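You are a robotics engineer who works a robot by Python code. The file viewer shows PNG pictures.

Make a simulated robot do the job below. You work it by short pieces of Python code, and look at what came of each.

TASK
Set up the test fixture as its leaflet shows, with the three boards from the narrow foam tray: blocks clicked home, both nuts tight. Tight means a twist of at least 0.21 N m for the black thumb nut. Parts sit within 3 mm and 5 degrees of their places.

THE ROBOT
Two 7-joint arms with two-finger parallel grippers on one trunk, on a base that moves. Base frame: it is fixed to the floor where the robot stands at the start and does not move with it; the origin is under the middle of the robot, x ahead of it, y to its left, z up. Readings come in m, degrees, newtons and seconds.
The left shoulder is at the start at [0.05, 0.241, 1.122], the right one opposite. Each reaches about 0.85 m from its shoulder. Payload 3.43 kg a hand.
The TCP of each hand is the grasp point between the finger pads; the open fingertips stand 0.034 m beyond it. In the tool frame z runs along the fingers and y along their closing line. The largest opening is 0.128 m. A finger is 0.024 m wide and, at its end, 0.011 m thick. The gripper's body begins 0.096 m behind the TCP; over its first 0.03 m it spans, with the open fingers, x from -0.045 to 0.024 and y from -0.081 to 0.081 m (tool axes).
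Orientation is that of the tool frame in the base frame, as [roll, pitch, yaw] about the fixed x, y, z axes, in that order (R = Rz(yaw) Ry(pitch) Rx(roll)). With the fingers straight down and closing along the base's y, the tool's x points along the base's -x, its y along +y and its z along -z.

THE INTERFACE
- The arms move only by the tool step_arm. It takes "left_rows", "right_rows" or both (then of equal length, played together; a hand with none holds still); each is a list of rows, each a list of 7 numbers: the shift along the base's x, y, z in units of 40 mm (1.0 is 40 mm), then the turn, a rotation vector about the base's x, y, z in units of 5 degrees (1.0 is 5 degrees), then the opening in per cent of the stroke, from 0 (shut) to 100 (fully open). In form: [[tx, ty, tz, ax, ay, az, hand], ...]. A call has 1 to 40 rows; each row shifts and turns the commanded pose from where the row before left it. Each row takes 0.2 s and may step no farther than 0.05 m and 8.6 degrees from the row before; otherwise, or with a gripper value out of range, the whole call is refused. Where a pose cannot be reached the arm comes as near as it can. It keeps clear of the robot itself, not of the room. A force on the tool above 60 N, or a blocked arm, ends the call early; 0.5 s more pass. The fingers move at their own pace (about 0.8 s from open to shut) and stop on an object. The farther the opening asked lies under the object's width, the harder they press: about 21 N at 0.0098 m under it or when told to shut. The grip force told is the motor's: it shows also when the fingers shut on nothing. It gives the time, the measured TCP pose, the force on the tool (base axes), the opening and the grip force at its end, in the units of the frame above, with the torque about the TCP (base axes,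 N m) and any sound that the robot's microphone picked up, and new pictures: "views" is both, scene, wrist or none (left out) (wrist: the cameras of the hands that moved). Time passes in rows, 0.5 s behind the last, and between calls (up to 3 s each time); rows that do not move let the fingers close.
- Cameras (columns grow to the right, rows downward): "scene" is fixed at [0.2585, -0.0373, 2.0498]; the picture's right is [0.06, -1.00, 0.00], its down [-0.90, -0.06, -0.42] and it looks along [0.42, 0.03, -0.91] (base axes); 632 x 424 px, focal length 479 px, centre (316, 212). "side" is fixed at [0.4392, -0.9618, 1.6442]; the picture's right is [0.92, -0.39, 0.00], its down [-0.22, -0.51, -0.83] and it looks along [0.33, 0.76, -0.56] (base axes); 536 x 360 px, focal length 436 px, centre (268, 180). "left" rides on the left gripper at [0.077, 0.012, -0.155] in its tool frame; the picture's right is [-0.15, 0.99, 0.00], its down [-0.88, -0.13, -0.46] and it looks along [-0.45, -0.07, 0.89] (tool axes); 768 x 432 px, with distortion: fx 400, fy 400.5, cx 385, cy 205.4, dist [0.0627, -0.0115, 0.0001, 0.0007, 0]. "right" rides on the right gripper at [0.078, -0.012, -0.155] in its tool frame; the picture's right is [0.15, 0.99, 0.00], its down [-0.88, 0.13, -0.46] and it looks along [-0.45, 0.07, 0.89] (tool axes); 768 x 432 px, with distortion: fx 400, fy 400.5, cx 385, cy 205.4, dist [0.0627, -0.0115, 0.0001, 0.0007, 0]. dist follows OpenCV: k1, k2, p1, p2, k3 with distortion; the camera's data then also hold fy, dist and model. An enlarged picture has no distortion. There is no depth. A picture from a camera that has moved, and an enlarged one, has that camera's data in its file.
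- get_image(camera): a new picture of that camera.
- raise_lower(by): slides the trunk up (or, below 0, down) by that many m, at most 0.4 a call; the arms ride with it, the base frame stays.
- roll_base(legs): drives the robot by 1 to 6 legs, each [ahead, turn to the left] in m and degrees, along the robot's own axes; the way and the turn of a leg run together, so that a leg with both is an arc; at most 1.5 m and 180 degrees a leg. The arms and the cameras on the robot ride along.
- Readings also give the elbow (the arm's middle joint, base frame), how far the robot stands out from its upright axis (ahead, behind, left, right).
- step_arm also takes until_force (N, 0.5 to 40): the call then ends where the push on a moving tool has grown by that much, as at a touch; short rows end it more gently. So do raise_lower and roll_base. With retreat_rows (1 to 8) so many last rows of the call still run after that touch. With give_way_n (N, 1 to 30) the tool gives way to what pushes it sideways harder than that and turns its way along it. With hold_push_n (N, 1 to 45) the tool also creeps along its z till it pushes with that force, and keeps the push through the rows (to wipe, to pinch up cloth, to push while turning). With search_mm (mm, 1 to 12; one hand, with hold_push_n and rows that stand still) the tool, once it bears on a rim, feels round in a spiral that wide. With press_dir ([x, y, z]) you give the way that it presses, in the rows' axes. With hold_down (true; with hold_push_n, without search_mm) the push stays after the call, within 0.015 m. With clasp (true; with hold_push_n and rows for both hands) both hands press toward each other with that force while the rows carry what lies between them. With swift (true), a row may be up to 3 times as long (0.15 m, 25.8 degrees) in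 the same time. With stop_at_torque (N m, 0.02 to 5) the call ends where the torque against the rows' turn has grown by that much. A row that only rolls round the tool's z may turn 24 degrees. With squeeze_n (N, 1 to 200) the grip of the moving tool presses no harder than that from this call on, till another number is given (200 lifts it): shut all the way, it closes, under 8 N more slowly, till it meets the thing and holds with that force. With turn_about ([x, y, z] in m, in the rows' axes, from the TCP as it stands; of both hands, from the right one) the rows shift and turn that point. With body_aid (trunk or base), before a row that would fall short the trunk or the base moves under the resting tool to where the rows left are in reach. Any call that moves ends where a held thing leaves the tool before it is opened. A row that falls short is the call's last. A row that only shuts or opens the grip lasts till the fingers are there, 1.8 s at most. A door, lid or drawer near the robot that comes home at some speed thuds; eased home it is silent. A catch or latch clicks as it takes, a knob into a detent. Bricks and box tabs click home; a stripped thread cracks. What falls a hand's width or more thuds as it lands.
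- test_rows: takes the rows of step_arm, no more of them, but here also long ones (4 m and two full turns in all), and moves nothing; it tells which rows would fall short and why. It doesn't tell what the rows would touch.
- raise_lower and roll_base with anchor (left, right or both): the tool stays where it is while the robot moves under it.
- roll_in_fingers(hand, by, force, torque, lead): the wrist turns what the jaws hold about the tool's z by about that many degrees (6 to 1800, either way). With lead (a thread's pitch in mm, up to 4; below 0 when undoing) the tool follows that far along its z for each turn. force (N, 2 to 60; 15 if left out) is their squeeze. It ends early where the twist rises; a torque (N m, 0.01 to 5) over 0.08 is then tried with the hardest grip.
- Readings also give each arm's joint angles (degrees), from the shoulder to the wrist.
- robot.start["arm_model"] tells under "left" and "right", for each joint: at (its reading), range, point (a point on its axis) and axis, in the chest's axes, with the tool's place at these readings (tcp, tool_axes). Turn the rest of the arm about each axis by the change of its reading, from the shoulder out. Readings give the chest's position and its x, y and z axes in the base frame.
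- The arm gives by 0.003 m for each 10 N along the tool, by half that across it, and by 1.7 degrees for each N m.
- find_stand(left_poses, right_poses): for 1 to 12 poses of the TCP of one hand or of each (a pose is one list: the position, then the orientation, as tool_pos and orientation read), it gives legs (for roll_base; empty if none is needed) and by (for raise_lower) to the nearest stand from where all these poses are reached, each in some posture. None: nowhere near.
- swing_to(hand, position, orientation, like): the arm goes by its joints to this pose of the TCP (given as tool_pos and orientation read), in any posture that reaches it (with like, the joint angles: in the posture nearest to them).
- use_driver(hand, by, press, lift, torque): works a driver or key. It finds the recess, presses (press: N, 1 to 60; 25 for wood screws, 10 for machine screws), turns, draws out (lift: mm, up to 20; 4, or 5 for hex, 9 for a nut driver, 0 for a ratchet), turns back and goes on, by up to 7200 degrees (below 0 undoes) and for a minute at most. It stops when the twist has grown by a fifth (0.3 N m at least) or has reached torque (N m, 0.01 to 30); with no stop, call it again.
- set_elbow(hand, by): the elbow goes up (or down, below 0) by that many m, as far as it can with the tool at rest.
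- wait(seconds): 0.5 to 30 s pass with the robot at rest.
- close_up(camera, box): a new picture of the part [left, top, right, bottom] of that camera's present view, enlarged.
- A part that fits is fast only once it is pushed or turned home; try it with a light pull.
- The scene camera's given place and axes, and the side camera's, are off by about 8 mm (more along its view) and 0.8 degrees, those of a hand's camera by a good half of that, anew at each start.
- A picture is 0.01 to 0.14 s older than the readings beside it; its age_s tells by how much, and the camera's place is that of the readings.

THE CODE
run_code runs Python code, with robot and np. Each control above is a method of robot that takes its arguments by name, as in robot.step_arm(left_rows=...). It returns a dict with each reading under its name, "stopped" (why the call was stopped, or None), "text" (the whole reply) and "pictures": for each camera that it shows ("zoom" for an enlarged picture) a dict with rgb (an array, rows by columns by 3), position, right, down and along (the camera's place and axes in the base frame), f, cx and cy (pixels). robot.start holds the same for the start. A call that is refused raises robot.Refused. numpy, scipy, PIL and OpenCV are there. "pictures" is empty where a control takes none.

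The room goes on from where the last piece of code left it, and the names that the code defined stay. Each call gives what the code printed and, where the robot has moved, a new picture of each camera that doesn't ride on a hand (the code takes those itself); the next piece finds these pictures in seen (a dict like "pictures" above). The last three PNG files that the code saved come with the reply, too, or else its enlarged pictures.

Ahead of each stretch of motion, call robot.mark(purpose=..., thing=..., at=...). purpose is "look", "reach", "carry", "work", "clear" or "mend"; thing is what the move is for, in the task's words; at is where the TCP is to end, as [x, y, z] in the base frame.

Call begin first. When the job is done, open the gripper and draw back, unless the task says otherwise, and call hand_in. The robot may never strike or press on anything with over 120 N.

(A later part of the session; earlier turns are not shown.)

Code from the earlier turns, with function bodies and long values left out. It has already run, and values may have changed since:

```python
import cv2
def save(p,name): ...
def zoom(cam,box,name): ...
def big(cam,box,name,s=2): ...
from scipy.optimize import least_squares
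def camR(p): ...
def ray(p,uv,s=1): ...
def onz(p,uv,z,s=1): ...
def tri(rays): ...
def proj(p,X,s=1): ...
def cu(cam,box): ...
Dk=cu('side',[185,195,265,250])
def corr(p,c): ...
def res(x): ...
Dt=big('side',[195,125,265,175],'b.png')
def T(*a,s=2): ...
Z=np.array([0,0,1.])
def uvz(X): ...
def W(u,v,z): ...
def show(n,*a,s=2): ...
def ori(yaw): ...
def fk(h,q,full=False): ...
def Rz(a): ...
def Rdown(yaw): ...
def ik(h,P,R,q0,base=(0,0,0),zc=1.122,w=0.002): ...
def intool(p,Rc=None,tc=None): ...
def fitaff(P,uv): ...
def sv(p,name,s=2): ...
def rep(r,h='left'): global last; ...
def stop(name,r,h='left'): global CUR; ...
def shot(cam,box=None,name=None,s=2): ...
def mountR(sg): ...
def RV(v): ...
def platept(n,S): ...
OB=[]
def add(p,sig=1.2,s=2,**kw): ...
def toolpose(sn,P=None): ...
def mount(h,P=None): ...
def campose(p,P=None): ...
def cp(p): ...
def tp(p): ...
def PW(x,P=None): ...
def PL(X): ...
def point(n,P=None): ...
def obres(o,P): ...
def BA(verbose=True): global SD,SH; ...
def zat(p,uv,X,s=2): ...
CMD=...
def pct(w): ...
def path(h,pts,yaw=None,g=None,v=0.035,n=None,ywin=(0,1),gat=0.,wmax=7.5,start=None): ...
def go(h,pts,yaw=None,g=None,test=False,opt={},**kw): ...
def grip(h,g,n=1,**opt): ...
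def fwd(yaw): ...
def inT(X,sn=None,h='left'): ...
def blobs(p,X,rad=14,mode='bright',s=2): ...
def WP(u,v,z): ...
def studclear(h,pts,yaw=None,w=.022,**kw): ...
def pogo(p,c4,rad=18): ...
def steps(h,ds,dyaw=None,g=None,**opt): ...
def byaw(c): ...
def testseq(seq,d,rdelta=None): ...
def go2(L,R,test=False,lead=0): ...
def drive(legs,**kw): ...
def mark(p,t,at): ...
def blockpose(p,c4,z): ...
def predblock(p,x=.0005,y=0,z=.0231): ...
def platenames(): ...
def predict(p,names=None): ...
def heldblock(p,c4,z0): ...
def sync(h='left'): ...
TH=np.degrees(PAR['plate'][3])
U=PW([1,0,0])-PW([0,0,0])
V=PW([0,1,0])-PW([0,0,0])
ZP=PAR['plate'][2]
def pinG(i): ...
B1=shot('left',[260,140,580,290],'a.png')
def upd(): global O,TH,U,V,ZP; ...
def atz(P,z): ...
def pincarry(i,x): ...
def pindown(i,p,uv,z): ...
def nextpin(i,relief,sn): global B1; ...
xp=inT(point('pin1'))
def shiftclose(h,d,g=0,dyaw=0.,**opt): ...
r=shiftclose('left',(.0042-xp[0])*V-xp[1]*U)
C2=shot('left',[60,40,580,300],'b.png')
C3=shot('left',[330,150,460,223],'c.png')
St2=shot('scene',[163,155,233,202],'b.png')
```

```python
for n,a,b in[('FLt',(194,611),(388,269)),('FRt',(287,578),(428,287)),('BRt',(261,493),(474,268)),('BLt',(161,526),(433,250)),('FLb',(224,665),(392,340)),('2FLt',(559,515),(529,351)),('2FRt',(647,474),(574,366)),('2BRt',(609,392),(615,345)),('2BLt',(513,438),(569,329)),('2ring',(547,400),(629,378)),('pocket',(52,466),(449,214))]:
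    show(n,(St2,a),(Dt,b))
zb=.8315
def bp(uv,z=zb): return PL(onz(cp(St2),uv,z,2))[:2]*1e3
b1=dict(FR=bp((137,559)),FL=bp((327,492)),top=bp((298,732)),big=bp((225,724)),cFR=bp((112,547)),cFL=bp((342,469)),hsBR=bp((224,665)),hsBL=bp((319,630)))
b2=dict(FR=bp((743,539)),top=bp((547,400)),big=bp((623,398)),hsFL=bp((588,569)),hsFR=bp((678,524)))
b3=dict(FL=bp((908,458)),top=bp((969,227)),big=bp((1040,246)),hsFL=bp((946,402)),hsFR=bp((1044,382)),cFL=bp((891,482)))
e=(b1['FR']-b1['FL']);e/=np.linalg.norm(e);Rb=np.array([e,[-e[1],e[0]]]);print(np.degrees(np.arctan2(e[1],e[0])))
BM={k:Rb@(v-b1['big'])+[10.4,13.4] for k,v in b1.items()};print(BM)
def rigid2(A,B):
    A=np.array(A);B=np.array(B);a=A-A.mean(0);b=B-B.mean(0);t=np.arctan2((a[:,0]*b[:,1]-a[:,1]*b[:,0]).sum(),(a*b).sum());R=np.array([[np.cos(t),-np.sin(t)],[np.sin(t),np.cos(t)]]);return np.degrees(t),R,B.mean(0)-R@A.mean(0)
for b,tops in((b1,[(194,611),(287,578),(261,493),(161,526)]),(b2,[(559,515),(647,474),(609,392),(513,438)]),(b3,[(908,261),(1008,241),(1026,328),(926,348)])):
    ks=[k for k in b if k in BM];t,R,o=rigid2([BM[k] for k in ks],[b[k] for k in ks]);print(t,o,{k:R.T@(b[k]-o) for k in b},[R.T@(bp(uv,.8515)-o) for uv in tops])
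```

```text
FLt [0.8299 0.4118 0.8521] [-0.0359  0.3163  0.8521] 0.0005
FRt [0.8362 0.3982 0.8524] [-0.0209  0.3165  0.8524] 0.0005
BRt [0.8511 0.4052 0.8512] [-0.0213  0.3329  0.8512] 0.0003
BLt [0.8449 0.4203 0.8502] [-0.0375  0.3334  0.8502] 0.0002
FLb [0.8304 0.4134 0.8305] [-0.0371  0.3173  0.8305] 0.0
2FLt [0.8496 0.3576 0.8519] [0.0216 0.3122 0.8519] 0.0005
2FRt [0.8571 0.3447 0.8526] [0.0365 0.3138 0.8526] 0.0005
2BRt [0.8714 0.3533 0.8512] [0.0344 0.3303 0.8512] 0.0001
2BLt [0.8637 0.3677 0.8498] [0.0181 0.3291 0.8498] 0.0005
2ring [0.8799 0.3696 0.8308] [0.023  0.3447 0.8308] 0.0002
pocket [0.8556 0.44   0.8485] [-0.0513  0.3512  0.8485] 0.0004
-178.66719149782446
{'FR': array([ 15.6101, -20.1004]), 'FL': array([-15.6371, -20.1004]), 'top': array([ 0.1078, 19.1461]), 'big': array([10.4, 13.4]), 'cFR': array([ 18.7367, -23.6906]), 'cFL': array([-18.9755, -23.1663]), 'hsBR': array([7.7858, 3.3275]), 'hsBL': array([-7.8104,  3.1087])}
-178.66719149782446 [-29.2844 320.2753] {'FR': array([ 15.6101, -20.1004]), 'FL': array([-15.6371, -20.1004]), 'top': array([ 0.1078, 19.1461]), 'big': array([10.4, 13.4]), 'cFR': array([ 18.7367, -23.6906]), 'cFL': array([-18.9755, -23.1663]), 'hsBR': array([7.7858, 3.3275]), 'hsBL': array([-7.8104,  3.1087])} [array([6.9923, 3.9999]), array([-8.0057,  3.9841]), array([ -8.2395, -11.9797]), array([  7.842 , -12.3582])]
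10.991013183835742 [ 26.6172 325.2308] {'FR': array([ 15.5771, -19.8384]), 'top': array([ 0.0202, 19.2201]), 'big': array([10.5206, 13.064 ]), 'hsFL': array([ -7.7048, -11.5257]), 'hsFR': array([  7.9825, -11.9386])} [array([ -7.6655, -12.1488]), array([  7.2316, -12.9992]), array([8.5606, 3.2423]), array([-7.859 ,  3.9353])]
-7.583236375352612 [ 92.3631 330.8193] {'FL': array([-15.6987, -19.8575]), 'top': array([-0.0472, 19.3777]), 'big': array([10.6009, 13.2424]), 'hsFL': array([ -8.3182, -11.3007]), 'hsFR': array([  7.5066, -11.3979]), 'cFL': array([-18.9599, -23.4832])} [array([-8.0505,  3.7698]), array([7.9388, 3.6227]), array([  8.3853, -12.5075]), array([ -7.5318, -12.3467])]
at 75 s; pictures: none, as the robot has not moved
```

```python
for uv in[(52,466),(328,347),(457,674),(178,788),(400,326),(674,209),(804,528),(528,645),(746,185),(1014,72),(1146,389),(882,502)]: print(bp(uv,.848).round(1),end=' ')
HS={1:(WP(-.0294,.3245,.851),TH+91.3),2:(WP(.0274,.3211,.851),TH-90+11),3:(WP(.0918,.3267,.851),TH-90-7.6)}
CMD['left']['P']+=[.0005,.0004,0]
P0=CMD['left']['P'].copy();mark('clear','pin',atz(P0,.91))
r=steps('left',[.0005*Z,0*Z],g=pct(.025));assert r['left_width']>.02
G,yw=HS[1];pts=[atz(P0,.9),atz(P0,.93),atz(G,.945),atz(G,.912)]
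c=studclear('left',pts,yw,w=.025,ywin=(.15,.9));print(c);assert c>.01
go('left',pts,yw,ywin=(.15,.9),v=.035,test=True)
mark('reach','board',atz(G,.875))
go('left',pts,yw,ywin=(.15,.9),v=.035);stop('l23',last)
B1=shot('left',[250,0,550,230],'a.png');B2=shot('left',[310,120,470,210],'b.png');B3=shot('left',[280,0,480,120],'c.png')
```

```text
[-51.5 351.1] [ -5.5 356. ] [ -1.  292.7] [-46.5 289.2] [  6.2 355.5] [ 52.4 360.3] [ 56.4 297.8] [ 10.7 293.6] [ 64.3 360.3] [110.1 364.8] [113.6 302. ] [ 69.1 297.8] t 76.2 stop None | pos [0.5511 0.3047 0.8737] uvz [-0.0516  0.018   0.8737] ori [179.9, 0.1, -156.2] F [-0.8, -0.4, -0.1] T [0.01, -0.01, 0.01] w 0.0248 g 0.1 
   q [74.7, 80.8, -76.8, 137.8, 86.9, -90.7, 80.7] chest [0.2504, 0.0007, 1.1232]
    left joints allow a turn about the tool's z of : [250.0, -90.0]
   err mm [0.2174 0.2254 0.5534]
0.026475864867131414
18 every row is in reach
t 80.2 stop None | pos [0.8395 0.4102 0.9125] uvz [-0.0306  0.3244  0.9125] ori [179.8, 0.2, -65.1] F [-0.3, 0.4, 0.2] T [0.0, 0.01, 0.01] w 0.0248 g 0.0 
   q [87.1, 42.6, -77.0, 52.4, 81.5, -97.6, 124.0] chest [0.2509, 0.0005, 1.1211]
    left joints allow a turn about the tool's z of : [290.0, -50.0]
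   err mm [-0.6045  1.0005  0.5   ]
at 80 s; pictures: scene, side, a.png, b.png, c.png
```

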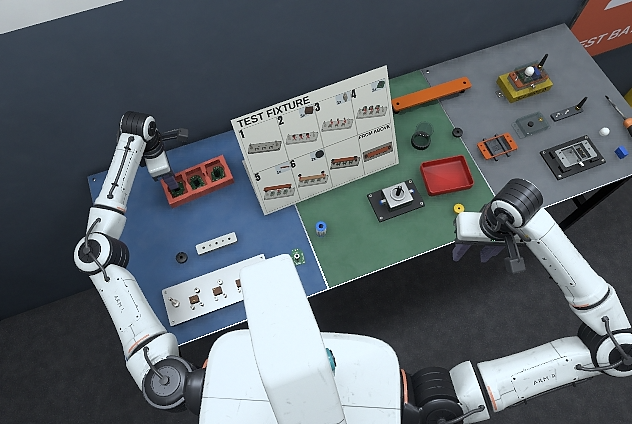

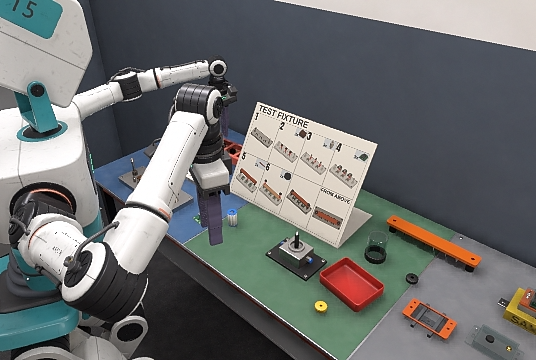

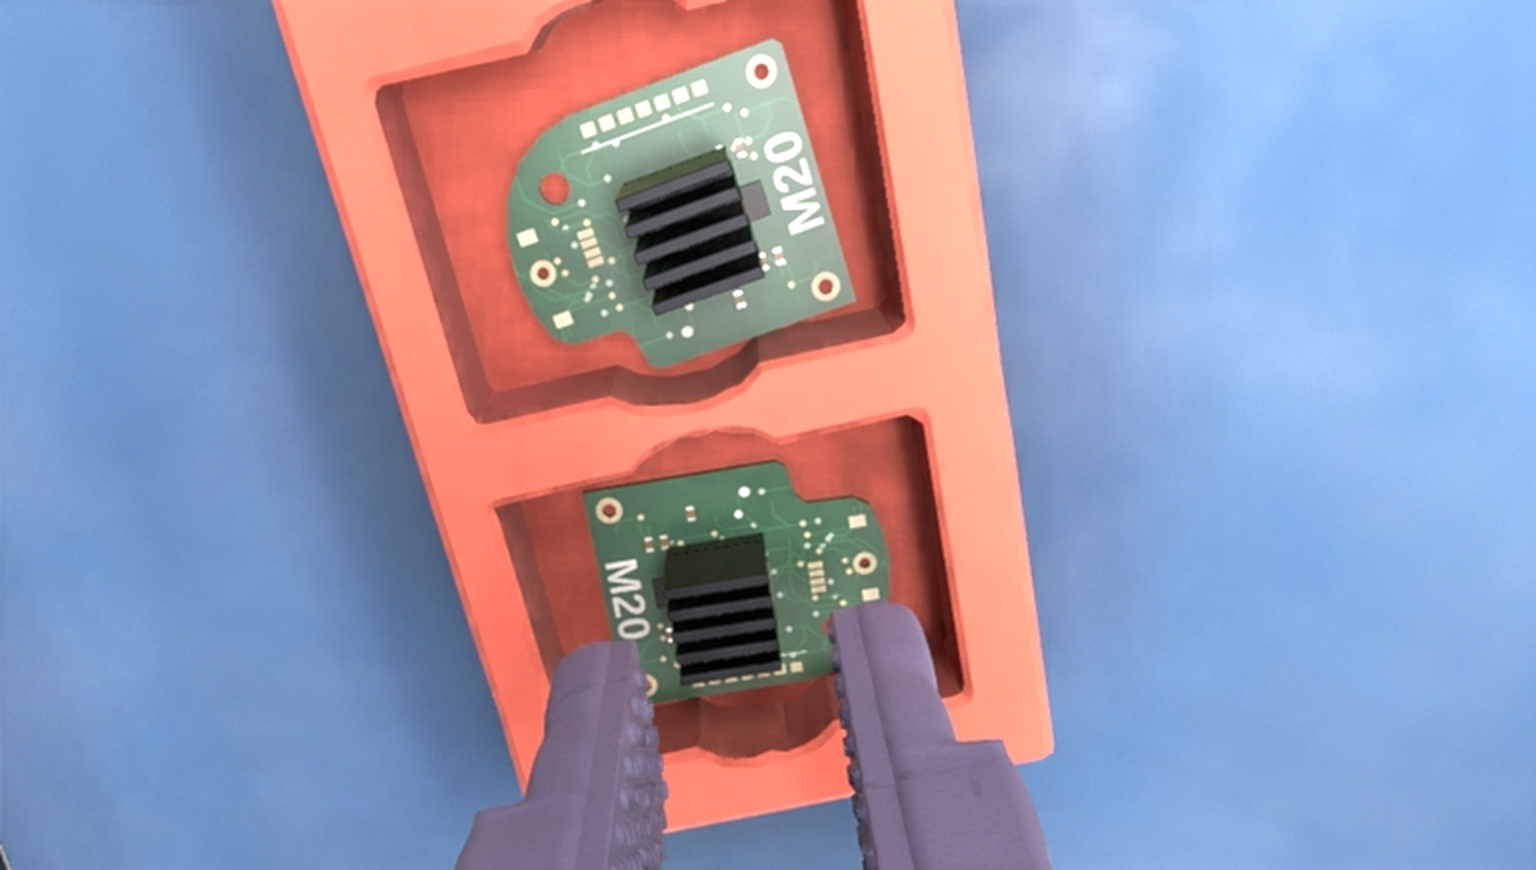

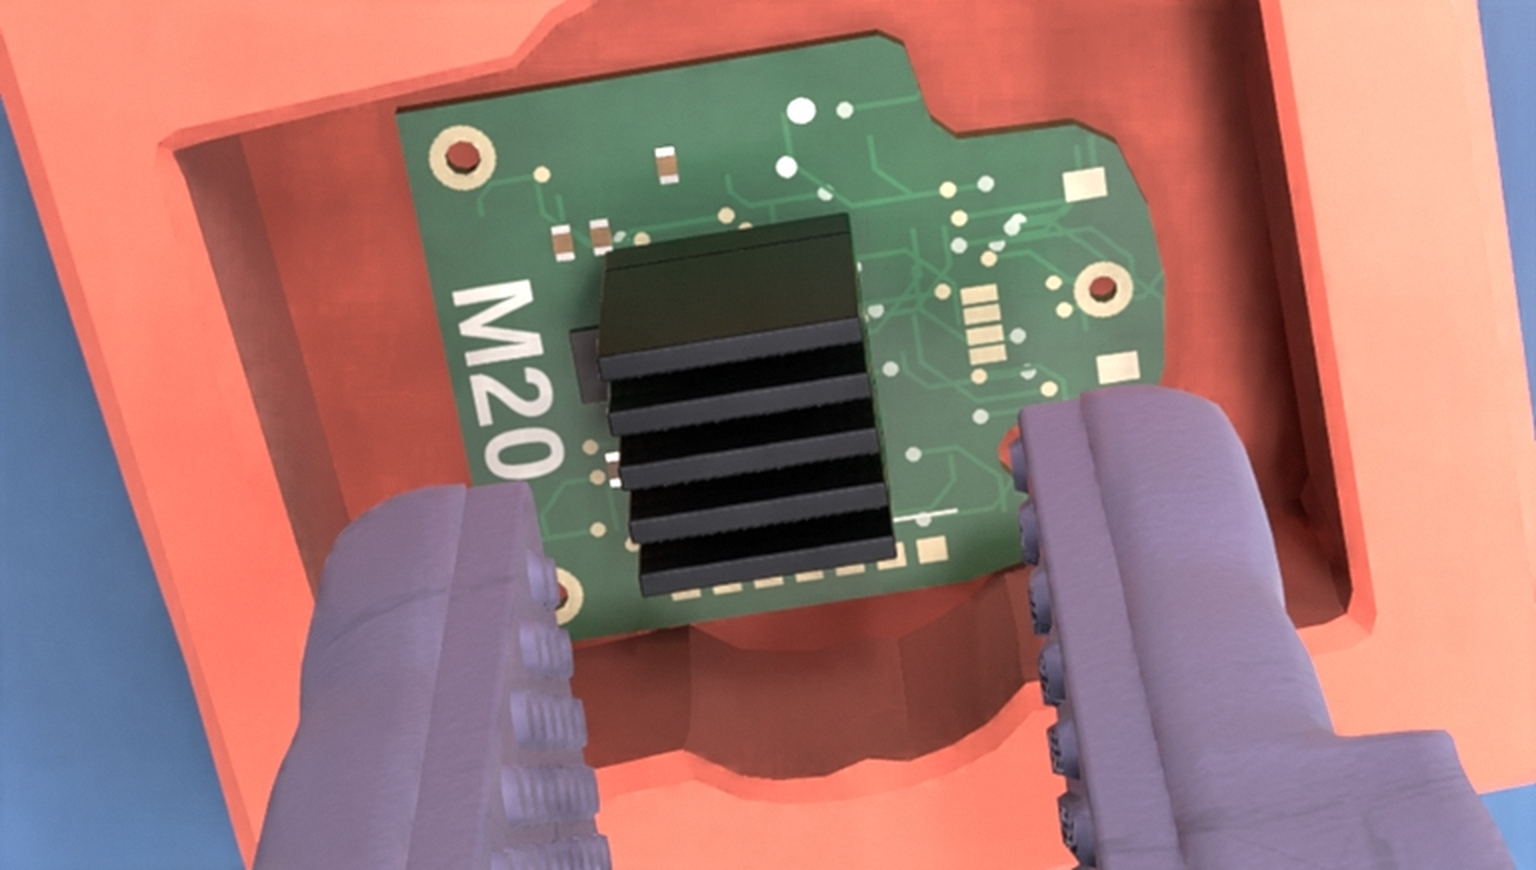

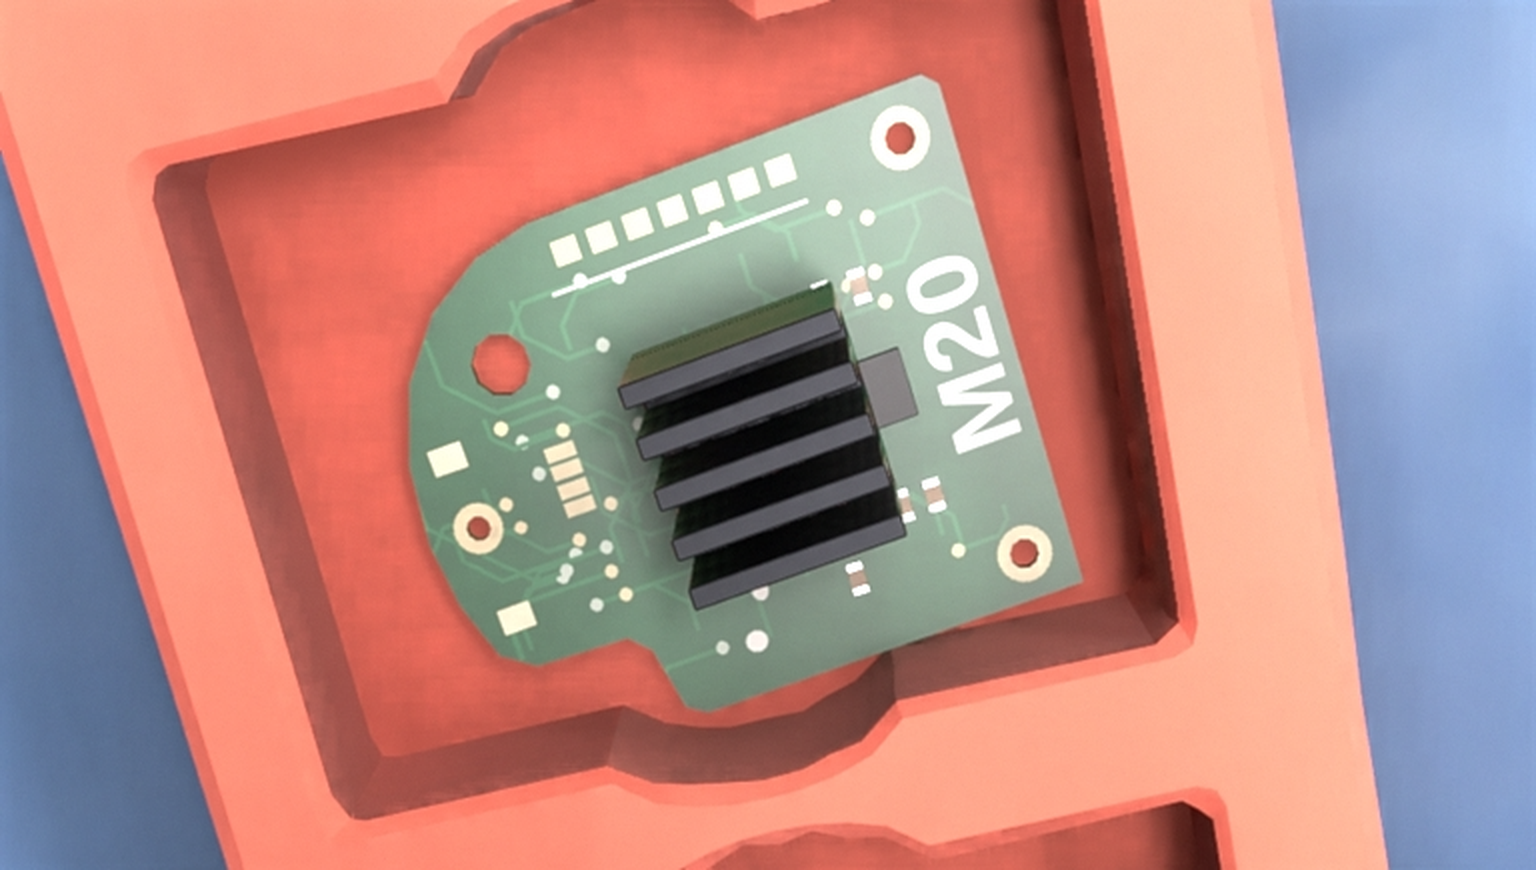

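```python
add(B3,sig=1.5,b2FR=(900,138),b2top=(478,528),b2big=(501,365),b2W=(757,641));add(St2,sig=1.5,b2FR=(743,539),b2top=(547,400),b2big=(623,398),b2W=(510,526),b1FL=(327,492),b1top=(298,732),b1W=(360,607))
add(B2,sig=1.5,b1FL=(463,157),b1top=(1103,289),b1W=(801,110));add(Dt,sig=2,b2top=(629,378),hs1a=(428,287),hs1b=(474,268),hs1c=(388,269));add(B2,sig=2,hs1a=(858,318),hs1b=(599,357),hs1c=(896,557))
BA(False);upd()
for n in['b2FR','b2top','b2big','b2W','b1FL','b1top','b1W','hs1a','hs1b','hs1c']: print(n,uvz(point(n)))
zb=np.mean([point(n)[2] for n in['b2FR','b2top','b2big','b2W','b1FL','b1top','b1W']]);zh=np.mean([point(n)[2] for n in['hs1a','hs1b','hs1c']]);print(zb,zh)
f2=dict(FR=(900,138),FL=(1024,553),top=(478,528),big=(501,365),W=(757,641),d2=(722,648),d3=(958,551),pL=(517,618),pR=(448,459),cFL=(1083,581),eFR=(938,85),dA=(626,594),dB=(597,604),dC=(612,571),bBR=(630,354),bFR=(832,281),big1=(472,365),big2=(530,365),s1=(565,250),s7=(780,170))
m={k:PL(onz(cp(B3),uv,zb,2))[:2]*1e3 for k,uv in f2.items()}
m.update({k:PL(onz(cp(B3),uv,zh,2))[:2]*1e3 for k,uv in dict(hBR=(618,386),hFR=(838,308),hFL=(907,535),hBL=(696,610)).items()})
e=m['FR']-m['FL'];e/=np.linalg.norm(e);Rb=np.array([e,[-e[1],e[0]]]);print('b2 rot',np.degrees(np.arctan2(e[1],e[0])))
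BM={k:(Rb@(v-m['big'])+[SH['hu']*1e3,SH['hv']*1e3]) for k,v in m.items()}
for k in BM: print(k,BM[k].round(2),end='; ')
f1=dict(FL=(463,157),top=(1103,289),W=(801,110),d2=(845,110),d3=(542,174),pL=(1085,185),pR=(1118,367),dA=(948,189),dB=(986,184))
m1={k:PL(onz(cp(B2),uv,zb,2))[:2]*1e3 for k,uv in f1.items()};t1,R1,o1=rigid2([BM[k] for k in f1],[m1[k] for k in f1]);print('\n',t1,o1,[(R1@BM[k]+o1-m1[k]).round(2) for k in f1])
print([ (R1.T@(PL(onz(cp(B2),uv,z,2))[:2]*1e3-o1)).round(2) for uv,z in[((599,357),zh),((858,318),zh),((896,557),zh),((643,596),zh),((606,252),zb),((848,213),zb)]])
print(PL(toolpose('l23')[0]),PL(CMD['left']['P']))
```

```text
chi2 332.1 n 568 bad [('scene', None, 'p1a', array([-2.3, -2.7])), ('left', 'l1', 'pin1', array([-0.2,  3.7])), ('side', None, 'B1', array([-6.6,  0.9]))]
b2FR [0.0454 0.3101 0.8305]
b2top [0.0226 0.3459 0.8302]
b2big [0.0341 0.342  0.8299]
b2W [0.0112 0.3258 0.8305]
b1FL [-0.0148  0.3423  0.8306]
b1top [-0.0295  0.3026  0.8304]
b1W [-0.0149  0.3205  0.8304]
hs1a [-0.0215  0.3184  0.8516]
hs1b [-0.0221  0.3342  0.8506]
hs1c [-0.0374  0.318   0.8512]
0.8303693657041399 0.8511537661855572
b2 rot 10.837958562368552
FR [ 15.56 -19.82]; FL [-15.46 -19.82]; top [ 0.06 19.61]; big [10.52 13.55]; W [-15.04   2.03]; d2 [-14.65   4.81]; d3 [-13.65 -15.01]; pL [-7.25 19.24]; pR [ 5.54 19.88]; cFL [-18.98 -23.55]; eFR [ 18.   -23.52]; dA [-8.31 10.52]; dB [-8.29 12.93]; dC [-6.33 10.94]; bBR [8.08 4.06]; bFR [  7.98 -12.  ]; big1 [11.23 15.62]; big2 [ 9.8  11.48]; s1 [16.45  6.09]; s7 [ 16.39 -10.81]; hBR [8.19 3.81]; hFR [  8.01 -12.2 ]; hFL [ -7.76 -12.03]; hBL [-7.77  3.85]; 
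 -178.73500143620566 [-29.9674 322.1728] [array([-0.07, -0.01]), array([-0.06, -0.03]), array([-0.02, -0.02]), array([ 0.06, -0.04]), array([ 0.05, -0.03]), array([0.08, 0.02]), array([-0.02,  0.03]), array([-0.03,  0.02]), array([0.01, 0.06])]
[array([ -8.29, -11.75]), array([-8.19,  3.93]), array([7.53, 3.97]), array([  7.56, -11.84]), array([ -7.78, -11.91]), array([-7.81,  3.95])]
[-0.0299  0.3236  0.0769] [-0.0293  0.3244  0.0766]
at 80 s; pictures: none, as the robot has not moved
```

```python
HC=np.array([0,-4.0]);c=(R1@HC+o1)/1e3;G=WP(c[0],c[1],zb+.0105+.034)
b2c=(Rb.T@(HC-[SH['hu']*1e3,SH['hv']*1e3])+m['big'])/1e3;print(c,b2c)
CMD['left']['P']=.5*(CMD['left']['P']+toolpose('l23')[0]);CMD['left']['yaw']-=.25
mark('reach','board',G)
go('left',[G],TH+90+t1+180,g=pct(.0218),n=5);stop('l24',last)
B2=shot('left',[310,135,470,235],'b.png')
def boardpred(p,T3,keys):
    R,t=T3;return {k:proj(tp(p),t+R@np.r_[BM[k]/1e3,0],2)[0] for k in keys}
RB0=np.array([[-1.,0,0],[0,1,0],[0,0,-1]])
def heldboard(p,feat,z0,sz=.0004,stilt=.01):
    q=tp(p);ks=list(feat);Pm=np.array([np.r_[BM[k]/1e3,0] for k in ks]);uv=np.array([feat[k] for k in ks],float)
    def f(x): return np.r_[(proj(q,x[:3]+Pm@(RV(x[3:])@RB0).T,2)-uv).ravel()/.8,(x[2]-z0)/sz,x[3:5]/stilt]
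    s=least_squares(f,[0,.004,z0,0,0,0],x_scale=.001,loss='soft_l1');x=s.x
    print('in tool',x[:3]*1e3,np.degrees(x[3:]),'rms',np.sqrt(np.mean(s.fun[:-3]**2))*.8)
    t,R=toolpose(p['stop']);Rw=R@RV(x[3:])@RB0;o=t+R@x[:3]
    big=o+Rw@np.r_[BM['big']/1e3,-.0016];yw=np.degrees(np.arctan2(Rw[:,0]@V,Rw[:,0]@U))
    print('origin',PL(o)*1e3,'big',PL(big)*1e3,'yaw',yw,'normal',Rw[:,2],'tool',PL(t)*1e3,'cmd',PL(CMD['left']['P'])*1e3)
    return big,yw,x
DOTS=['W','d2','d3','dA','dB','pL']
print(boardpred(B2,(RB0,np.array([0,.004,.0445])),DOTS+['FL','top']))
```

```text
[-0.0301  0.3262] [0.0271 0.3227]
t 81.7 stop None | pos [0.8408 0.4114 0.8757] uvz [-0.031   0.3259  0.8757] ori [179.9, 0.2, -64.6] F [-0.7, -0.1, 1.2] T [0.0, 0.01, 0.02] w 0.0217 g 0.0 
   q [83.8, 42.1, -78.6, 51.2, 81.8, -93.1, 123.8] chest [0.2501, -0.0002, 1.1236]
    left joints allow a turn about the tool's z of : [290.0, -50.0]
   err mm [-0.6053  0.7576  0.8306]
{'W': array([859.4017, 143.2359]), 'd2': array([905.8141, 142.4138]), 'd3': array([586.8179, 205.7716]), 'dA': array([1011.7551,  225.6696]), 'dB': array([1050.9242,  220.272 ]), 'pL': array([1155.2796,  220.9213]), 'FL': array([504.1365, 189.7242]), 'top': array([1172.967 ,  329.2663])}
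at 82 s; pictures: scene, side, b.png
```

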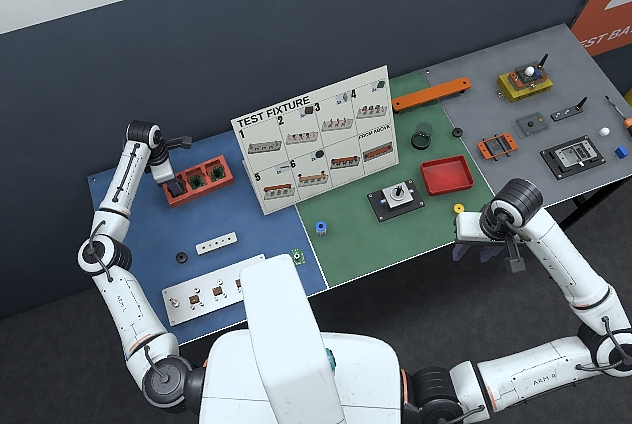

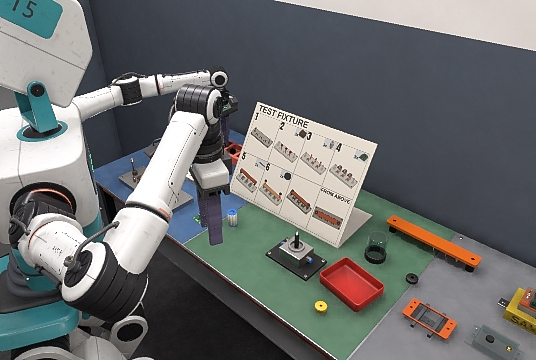

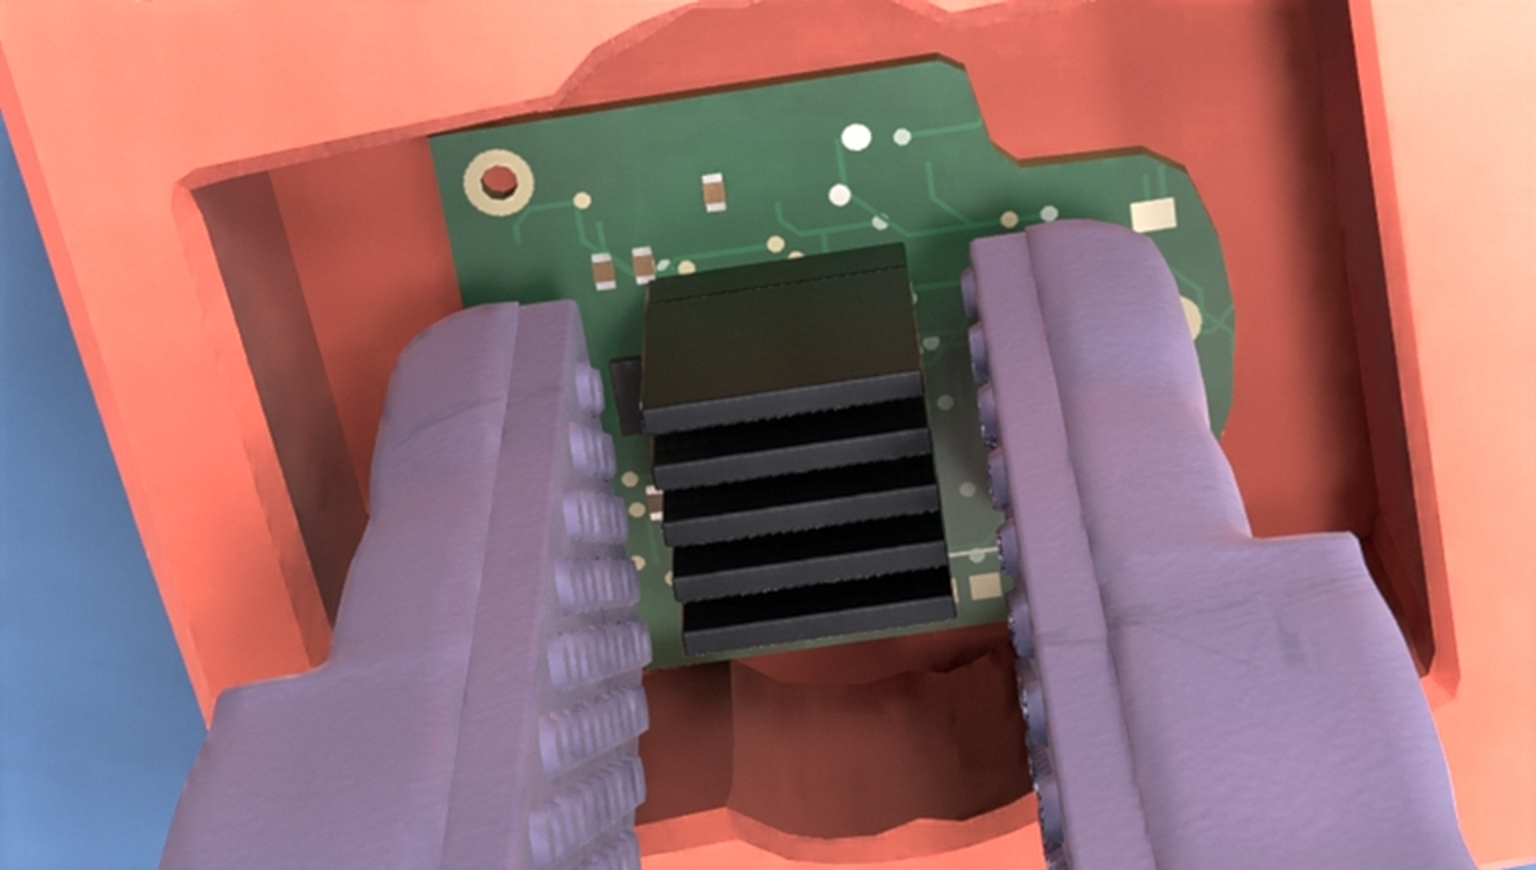

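```python
def boardfeat(p,x):
    pr=boardpred(p,(RV(x[3:])@RB0,x[:3]),DOTS+['FL']);w=blobs(p,[pr['W']],30)[0];off=w-pr['W'];out={'W':w}
    for k,rad in(('d2',16),('d3',16),('dA',16),('dB',14),('pL',32)): out[k]=blobs(p,[pr[k]+off],rad)[0]
    u,v=((pr['FL']+off+.5)/2-.5).round().astype(int);a=p['rgb'][v-24:v+25,u-24:u+25].astype(float)[...,1];mk=(a>(np.percentile(a,20)+a.max())/2).astype(np.uint8)
    cs=max(cv2.findContours(mk,cv2.RETR_EXTERNAL,cv2.CHAIN_APPROX_NONE)[0],key=len);(cx,cy),_,_=cv2.fitEllipse(cs);out['FL']=(np.array([u-24+cx,v-24+cy])+.5)*2-.5
    return out
ft=boardfeat(B2,np.array([0,.004,.0445,0,0,0]));print({k:v.round(1) for k,v in ft.items()})
big,yw,xb=heldboard(B2,ft,.0452,.0006,.003)
r=grip('left',0);assert .013<r['left_width']<.018
def boardcarry(i,xb,side):
    P0=CMD['left']['P'].copy();H=WP((i-2)*.062+xb[0],-.004,ZP+.0286+xb[2])
    pts=[atz(P0,.895)+side*U,atz(P0,.935)+side*U,atz(H+.05*V,.945),atz(H,.93),H]
    rows,_=path('left',pts,TH-90,ywin=(.12,.88),v=.03,wmax=8);t=robot.test_rows(left_rows=rows)['text'];print(len(rows),t);assert 'every row is in reach' in t
    mark('carry','board',atz(H,ZP+.0166+xb[2]))
    go('left',pts,TH-90,ywin=(.12,.88),v=.03,wmax=8)
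boardcarry(1,xb,.001);stop('l25',last)
C2=shot('left',[150,0,620,320],'a.png');C3=shot('left',[310,135,470,235],'b.png');print(predict(C2))
```

```text
{'W': array([855.9, 136.8]), 'd2': array([901.8, 136.4]), 'd3': array([581.8, 200.2]), 'dA': array([1009.1,  218.5]), 'dB': array([1048.7,  212.9]), 'pL': array([1152.4,  214.7]), 'FL': array([498.5, 182.2])}
in tool [ 0.6839  3.8512 43.8807] [-0.0025  0.0253 -0.0328] rms 0.6135398195245046
origin [-30.3705 322.0136  -3.5919] big [-40.5591 308.2119  -5.1356] yaw -178.60990398037166 normal [ 0.0029 -0.002   1.    ] tool [-30.9942 325.9277  40.2841] cmd [-30.0558 326.1718  39.4535]
t 82.2 stop None | pos [0.8408 0.4113 0.8756] uvz [-0.0309  0.3259  0.8756] ori [179.9, 0.2, -64.6] F [0.1, 0.6, -0.3] T [-0.01, -0.01, 0.01] w 0.0151 g 21.0 
   q [83.8, 42.1, -78.5, 51.2, 81.8, -93.1, 123.8] chest [0.2502, -0.0002, 1.1235]
    left_mean force : [-0.15, -0.17, -0.25]
    right_mean force : [-0.27, -0.4, -0.14]
    left joints allow a turn about the tool's z of : [290.0, -50.0]
29 every row is in reach
t 88.6 stop None | pos [0.5274 0.3055 0.909 ] uvz [-0.062  -0.0034  0.909 ] ori [179.6, 0.2, 114.1] F [-0.3, 0.1, 0.2] T [-0.01, 0.01, -0.01] w 0.0151 g 20.9 
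   q [77.9, 84.7, -71.7, 142.5, 93.9, -94.4, -8.0] chest [0.2502, -0.0002, 1.1236]
    left joints allow a turn about the tool's z of : [160.0, -180.0]
   err mm [0.2574 0.8275 1.1034]
{'FL': (544, 134), 'BL': (965, 63), 'sL': (769, 269), 'h1': (869, 464), 'h2': (897, 690), 'p1a': (670, 431), 'p1b': (693, 537), 'p2a': (724, 686), 'p2b': (742, 769), 'g1a': (766, 409), 'g1b': (773, 452), 'g2a': (807, 651), 'g2b': (813, 686), 'g3a': (840, 847)}
at 89 s; pictures: scene, side, a.png, b.png
```

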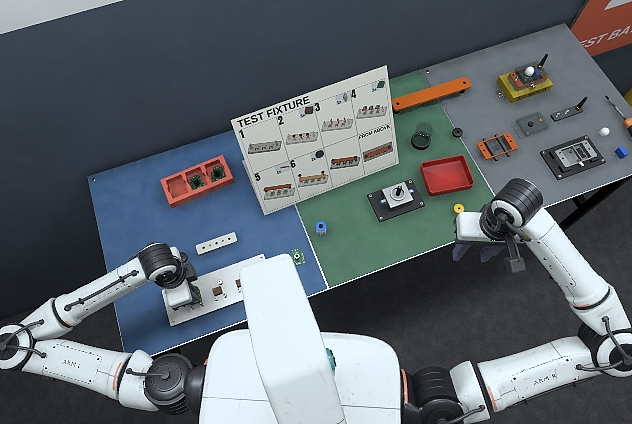

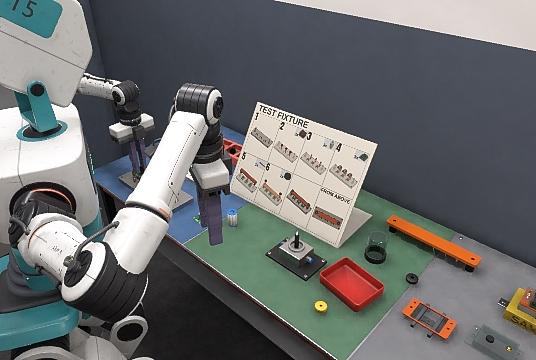

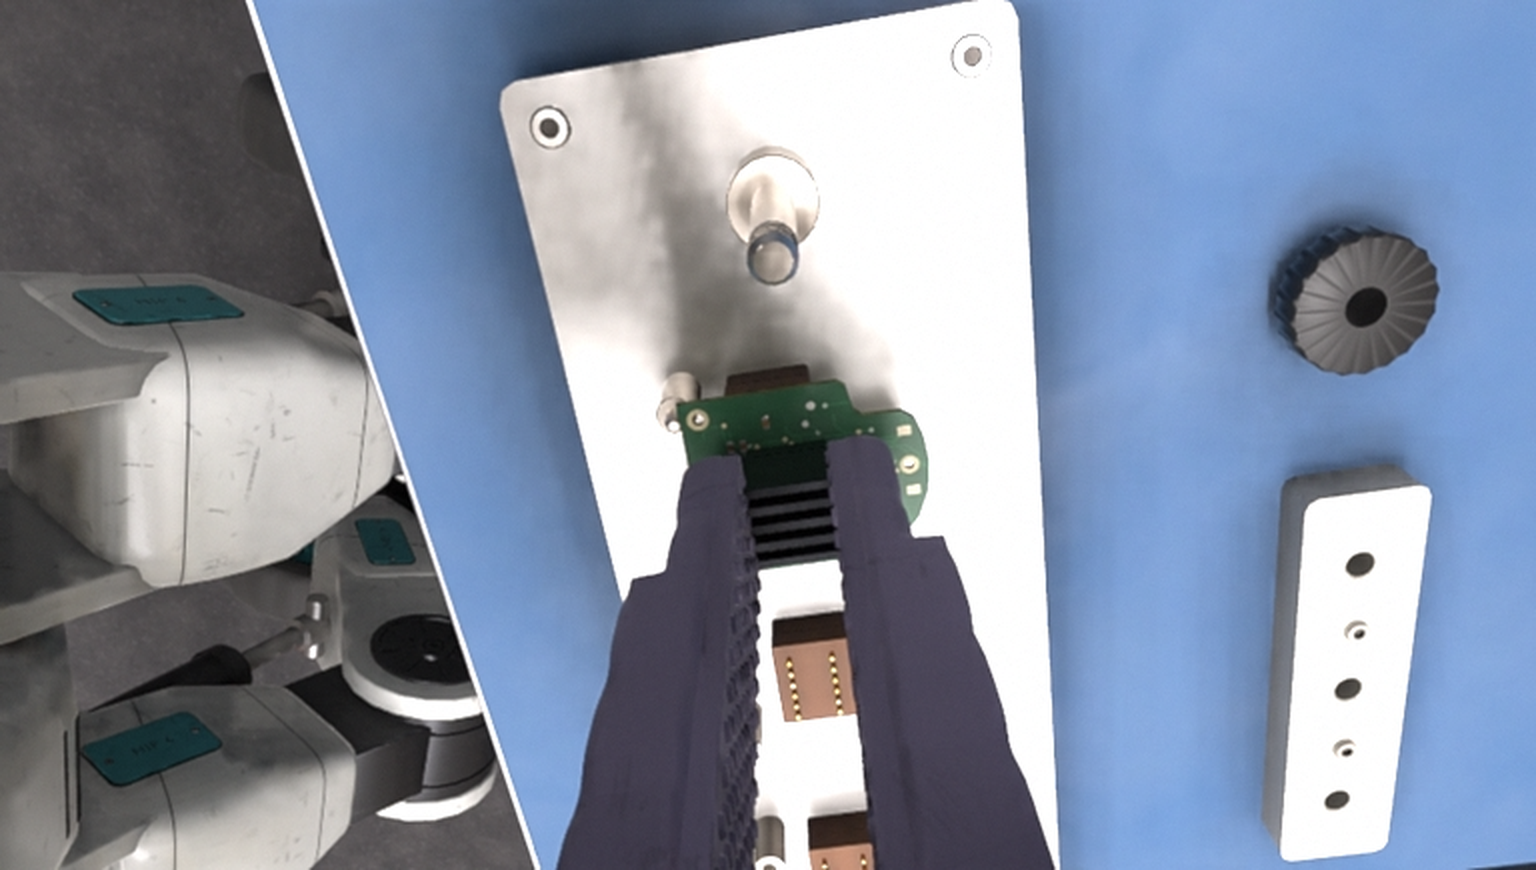

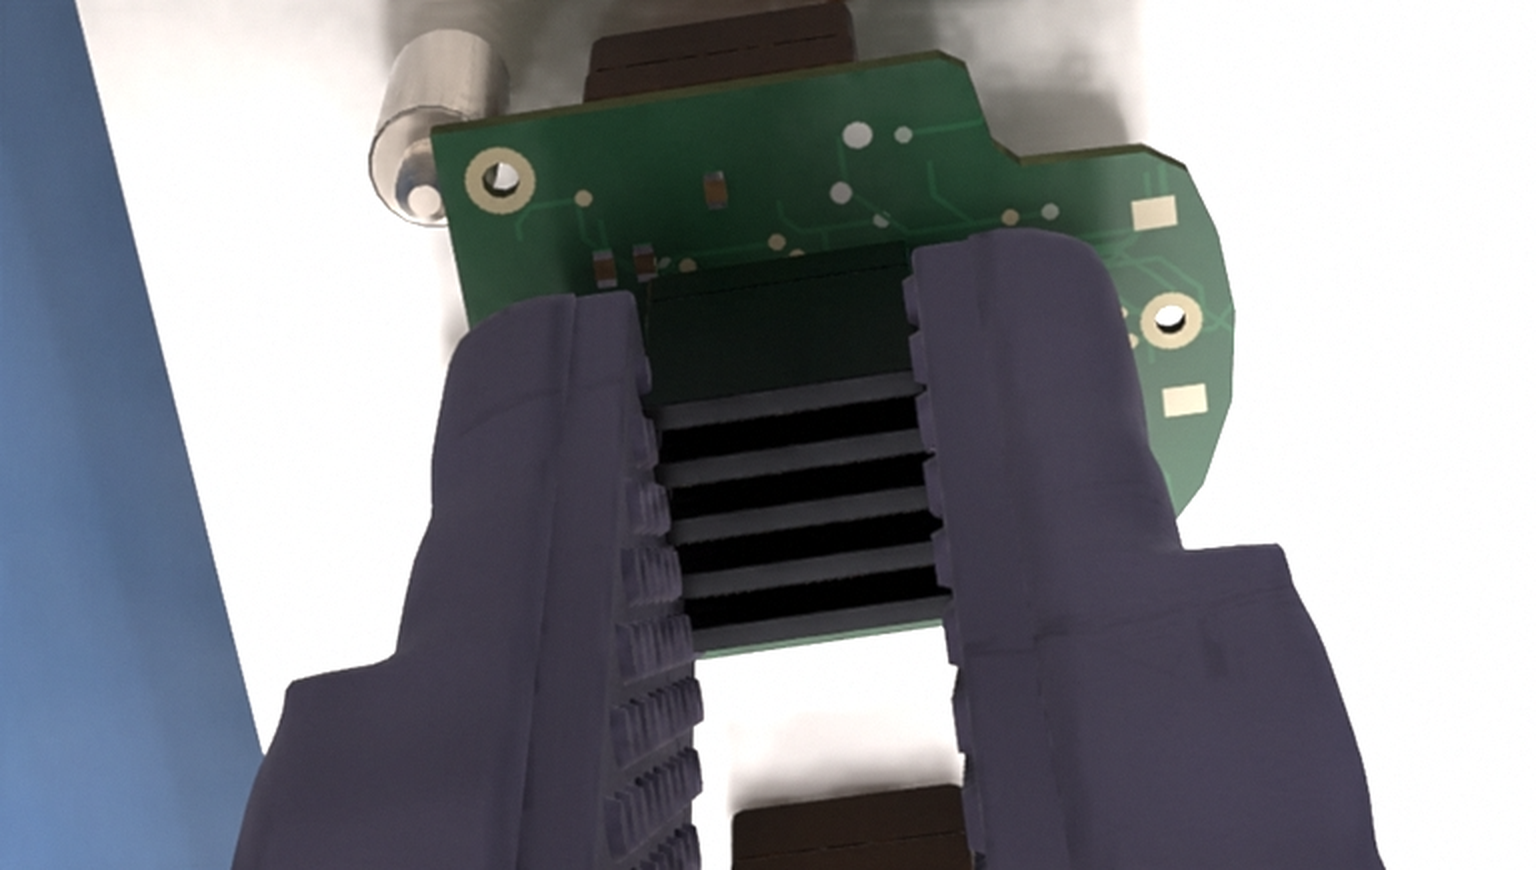

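```python
add(C2,FL=(549,128),BL=(973,56),sL=(773,259),n1=(1366,307),k1=(1359,633),k2=(1347,752),p3a=(769,868));add(C3,sig=2,p1a=(423,201))
BA();upd()
def ring(p,uv,r=22):
    u,v=((np.array(uv)+.5)/2-.5).round().astype(int);a=p['rgb'][v-r:v+r+1,u-r:u+r+1].astype(float)[...,0];mk=(a>(np.percentile(a,20)+np.percentile(a,85))/2).astype(np.uint8)
    cs=max(cv2.findContours(mk,cv2.RETR_EXTERNAL,cv2.CHAIN_APPROX_NONE)[0],key=len);(cx,cy),_,_=cv2.fitEllipse(cs);return (np.array([u-r+cx,v-r+cy])+.5)*2-.5
def heldfeat(p,x):
    ft=boardfeat(p,x);pr=boardpred(p,(RV(x[3:])@RB0,x[:3]),['W','top','pR','FL']);off=ft['W']-pr['W']
    ft['top']=ring(p,pr['top']+off,19);ft['FL']=ring(p,pr['FL']+off,22);ft['pR']=blobs(p,[pr['pR']+off],30)[0];print({k:tuple(v.round().astype(int).tolist()) for k,v in ft.items()});return ft
big,yw,xb=heldboard(C3,heldfeat(C3,xb),.0443,.0005,.005)
print(PL(point('h1'))*1e3)
```

```text
chi2 606.5 n 584 bad [('scene', None, 'p1a', array([-2.3, -2.6])), ('left', 'l1', 'pin1', array([-0.3,  3.6])), ('side', None, 'B1', array([-6.7,  0.9])), ('left', 'l25', 'p3a', array([ 1.4, 18.7]))]
left [ 8.9641 -2.1976 -1.8344] [ 0.1978 -0.125   0.5698] sd [0.2727 0.1653 0.7246] [0.0357 0.0543 0.0439]
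right [-5.1776  5.8854 -0.1708] [ 0.2903  0.058  -0.0262] sd [0.4289 0.4001 0.7276] [0.0938 0.0998 0.0672]
plate [0.5561 0.2506 0.8354] 24.052118528657587 [0.0002 0.0002 0.0007 0.0008]
{'pitch': np.float64(61.97), 'su': np.float64(112.02), 'sh': np.float64(62.58), 'cu': np.float64(130.9), 'cv': np.float64(40.92), 'ch': np.float64(1.84), 'hu': np.float64(10.54), 'hv': np.float64(13.53), 'pu': np.float64(12.0), 'pv': np.float64(-25.85), 'ph': np.float64(21.81), 'gu': np.float64(-2.99), 'gd': np.float64(4.99), 'gv': np.float64(-6.92), 'gh': np.float64(5.74)} [ 0.0118  0.0007  0.0341 -0.0002]
{'W': (857, 134), 'd2': (903, 134), 'd3': (583, 198), 'dA': (1010, 216), 'dB': (1050, 211), 'pL': (1155, 212), 'FL': (500, 180), 'top': (1171, 320), 'pR': (1185, 400)}
in tool [ 0.4444  3.9472 44.0307] [ 0.0937  0.1562 -0.0099] rms 0.5957450815175358
origin [-61.5008  -0.2747  28.824 ] big [-51.0058  13.294   27.2683] yaw 0.09306287919958459 normal [-0.0027 -0.0002  1.    ] tool [-61.2103  -4.4064  72.839 ] cmd [-61.1853  -4.3618  72.5162]
[-51.4364  13.5338   0.    ]
at 89 s; pictures: none, as the robot has not moved
```

```python
OB[:]=[o for o in OB if not(o[0] is C2 and o[1]=='p3a') and not(o[0] is Dk and o[1]=='B1')]
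BA(False);upd()
big,yw,xb=heldboard(C3,heldfeat(C3,xb),.0443,.0005,.005)
def boarddown(i,big,yw):
    d=(point('h%d'%i)+.0001*V-big)*[1,1,0];hz=PL(big)[2]-.015;print(d*1e3,hz);assert np.linalg.norm(d)<.003
    sync()
    return steps('left',[d*.6-.001*Z,d*.4-.001*Z]+[-(hz-.002+.0008)/7*Z]*7+[0*Z]*2,dyaw=[-float(yw)],until_force=5)
boarddown(1,big,yw);stop('l26',last)
C2=shot('left',[150,0,620,320],'a.png');C3=shot('left',[310,135,470,235],'b.png');print(predict(C2))
```

```text
chi2 347.4 n 580 bad [('scene', None, 'p1a', array([-2.3, -2.6])), ('left', 'l1', 'pin1', array([-0.3,  3.6]))]
{'W': (857, 134), 'd2': (903, 134), 'd3': (583, 198), 'dA': (1010, 216), 'dB': (1050, 211), 'pL': (1155, 212), 'FL': (500, 180), 'top': (1171, 320), 'pR': (1185, 400)}
in tool [ 0.4022  3.9477 44.0525] [ 0.0963  0.1642 -0.0123] rms 0.5983046106773857
origin [-61.4763  -0.2818  28.5955] big [-50.9816  13.287   27.0382] yaw 0.08999031223935997 normal [-0.0028 -0.001   1.    ] tool [-61.2056  -4.4335  72.6303] cmd [-61.1861  -4.4062  72.5274]
[ 0.1231  0.5608 -0.    ] 0.012038180298973536
t 90.9 stop None | pos [0.5278 0.3041 0.8962] uvz [-0.0604 -0.004   0.8962] ori [179.6, 0.2, 114.1] F [-0.3, 0.8, 0.3] T [0.0, 0.01, -0.03] w 0.0151 g 21.2 
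   q [76.1, 84.7, -73.0, 142.6, 91.5, -92.7, -8.2] chest [0.2501, -0.0002, 1.1236]
    left_mean force : [-0.24, 0.14, 1.34]
    right_mean force : [0.54, 0.25, 0.49]
    left joints allow a turn about the tool's z of : [160.0, -180.0]
   err mm [ 0.5672 -1.14    1.0388]
{'FL': (533, 131), 'BL': (979, 54), 'sL': (771, 274), 'h1': (876, 478), 'h2': (905, 713), 'p1a': (666, 445), 'p1b': (690, 556), 'p2a': (723, 711), 'p2b': (742, 798), 'g1a': (768, 421), 'g1b': (775, 466), 'g2a': (810, 674), 'g2b': (816, 709)}
at 91 s; pictures: scene, side, a.png, b.png
```

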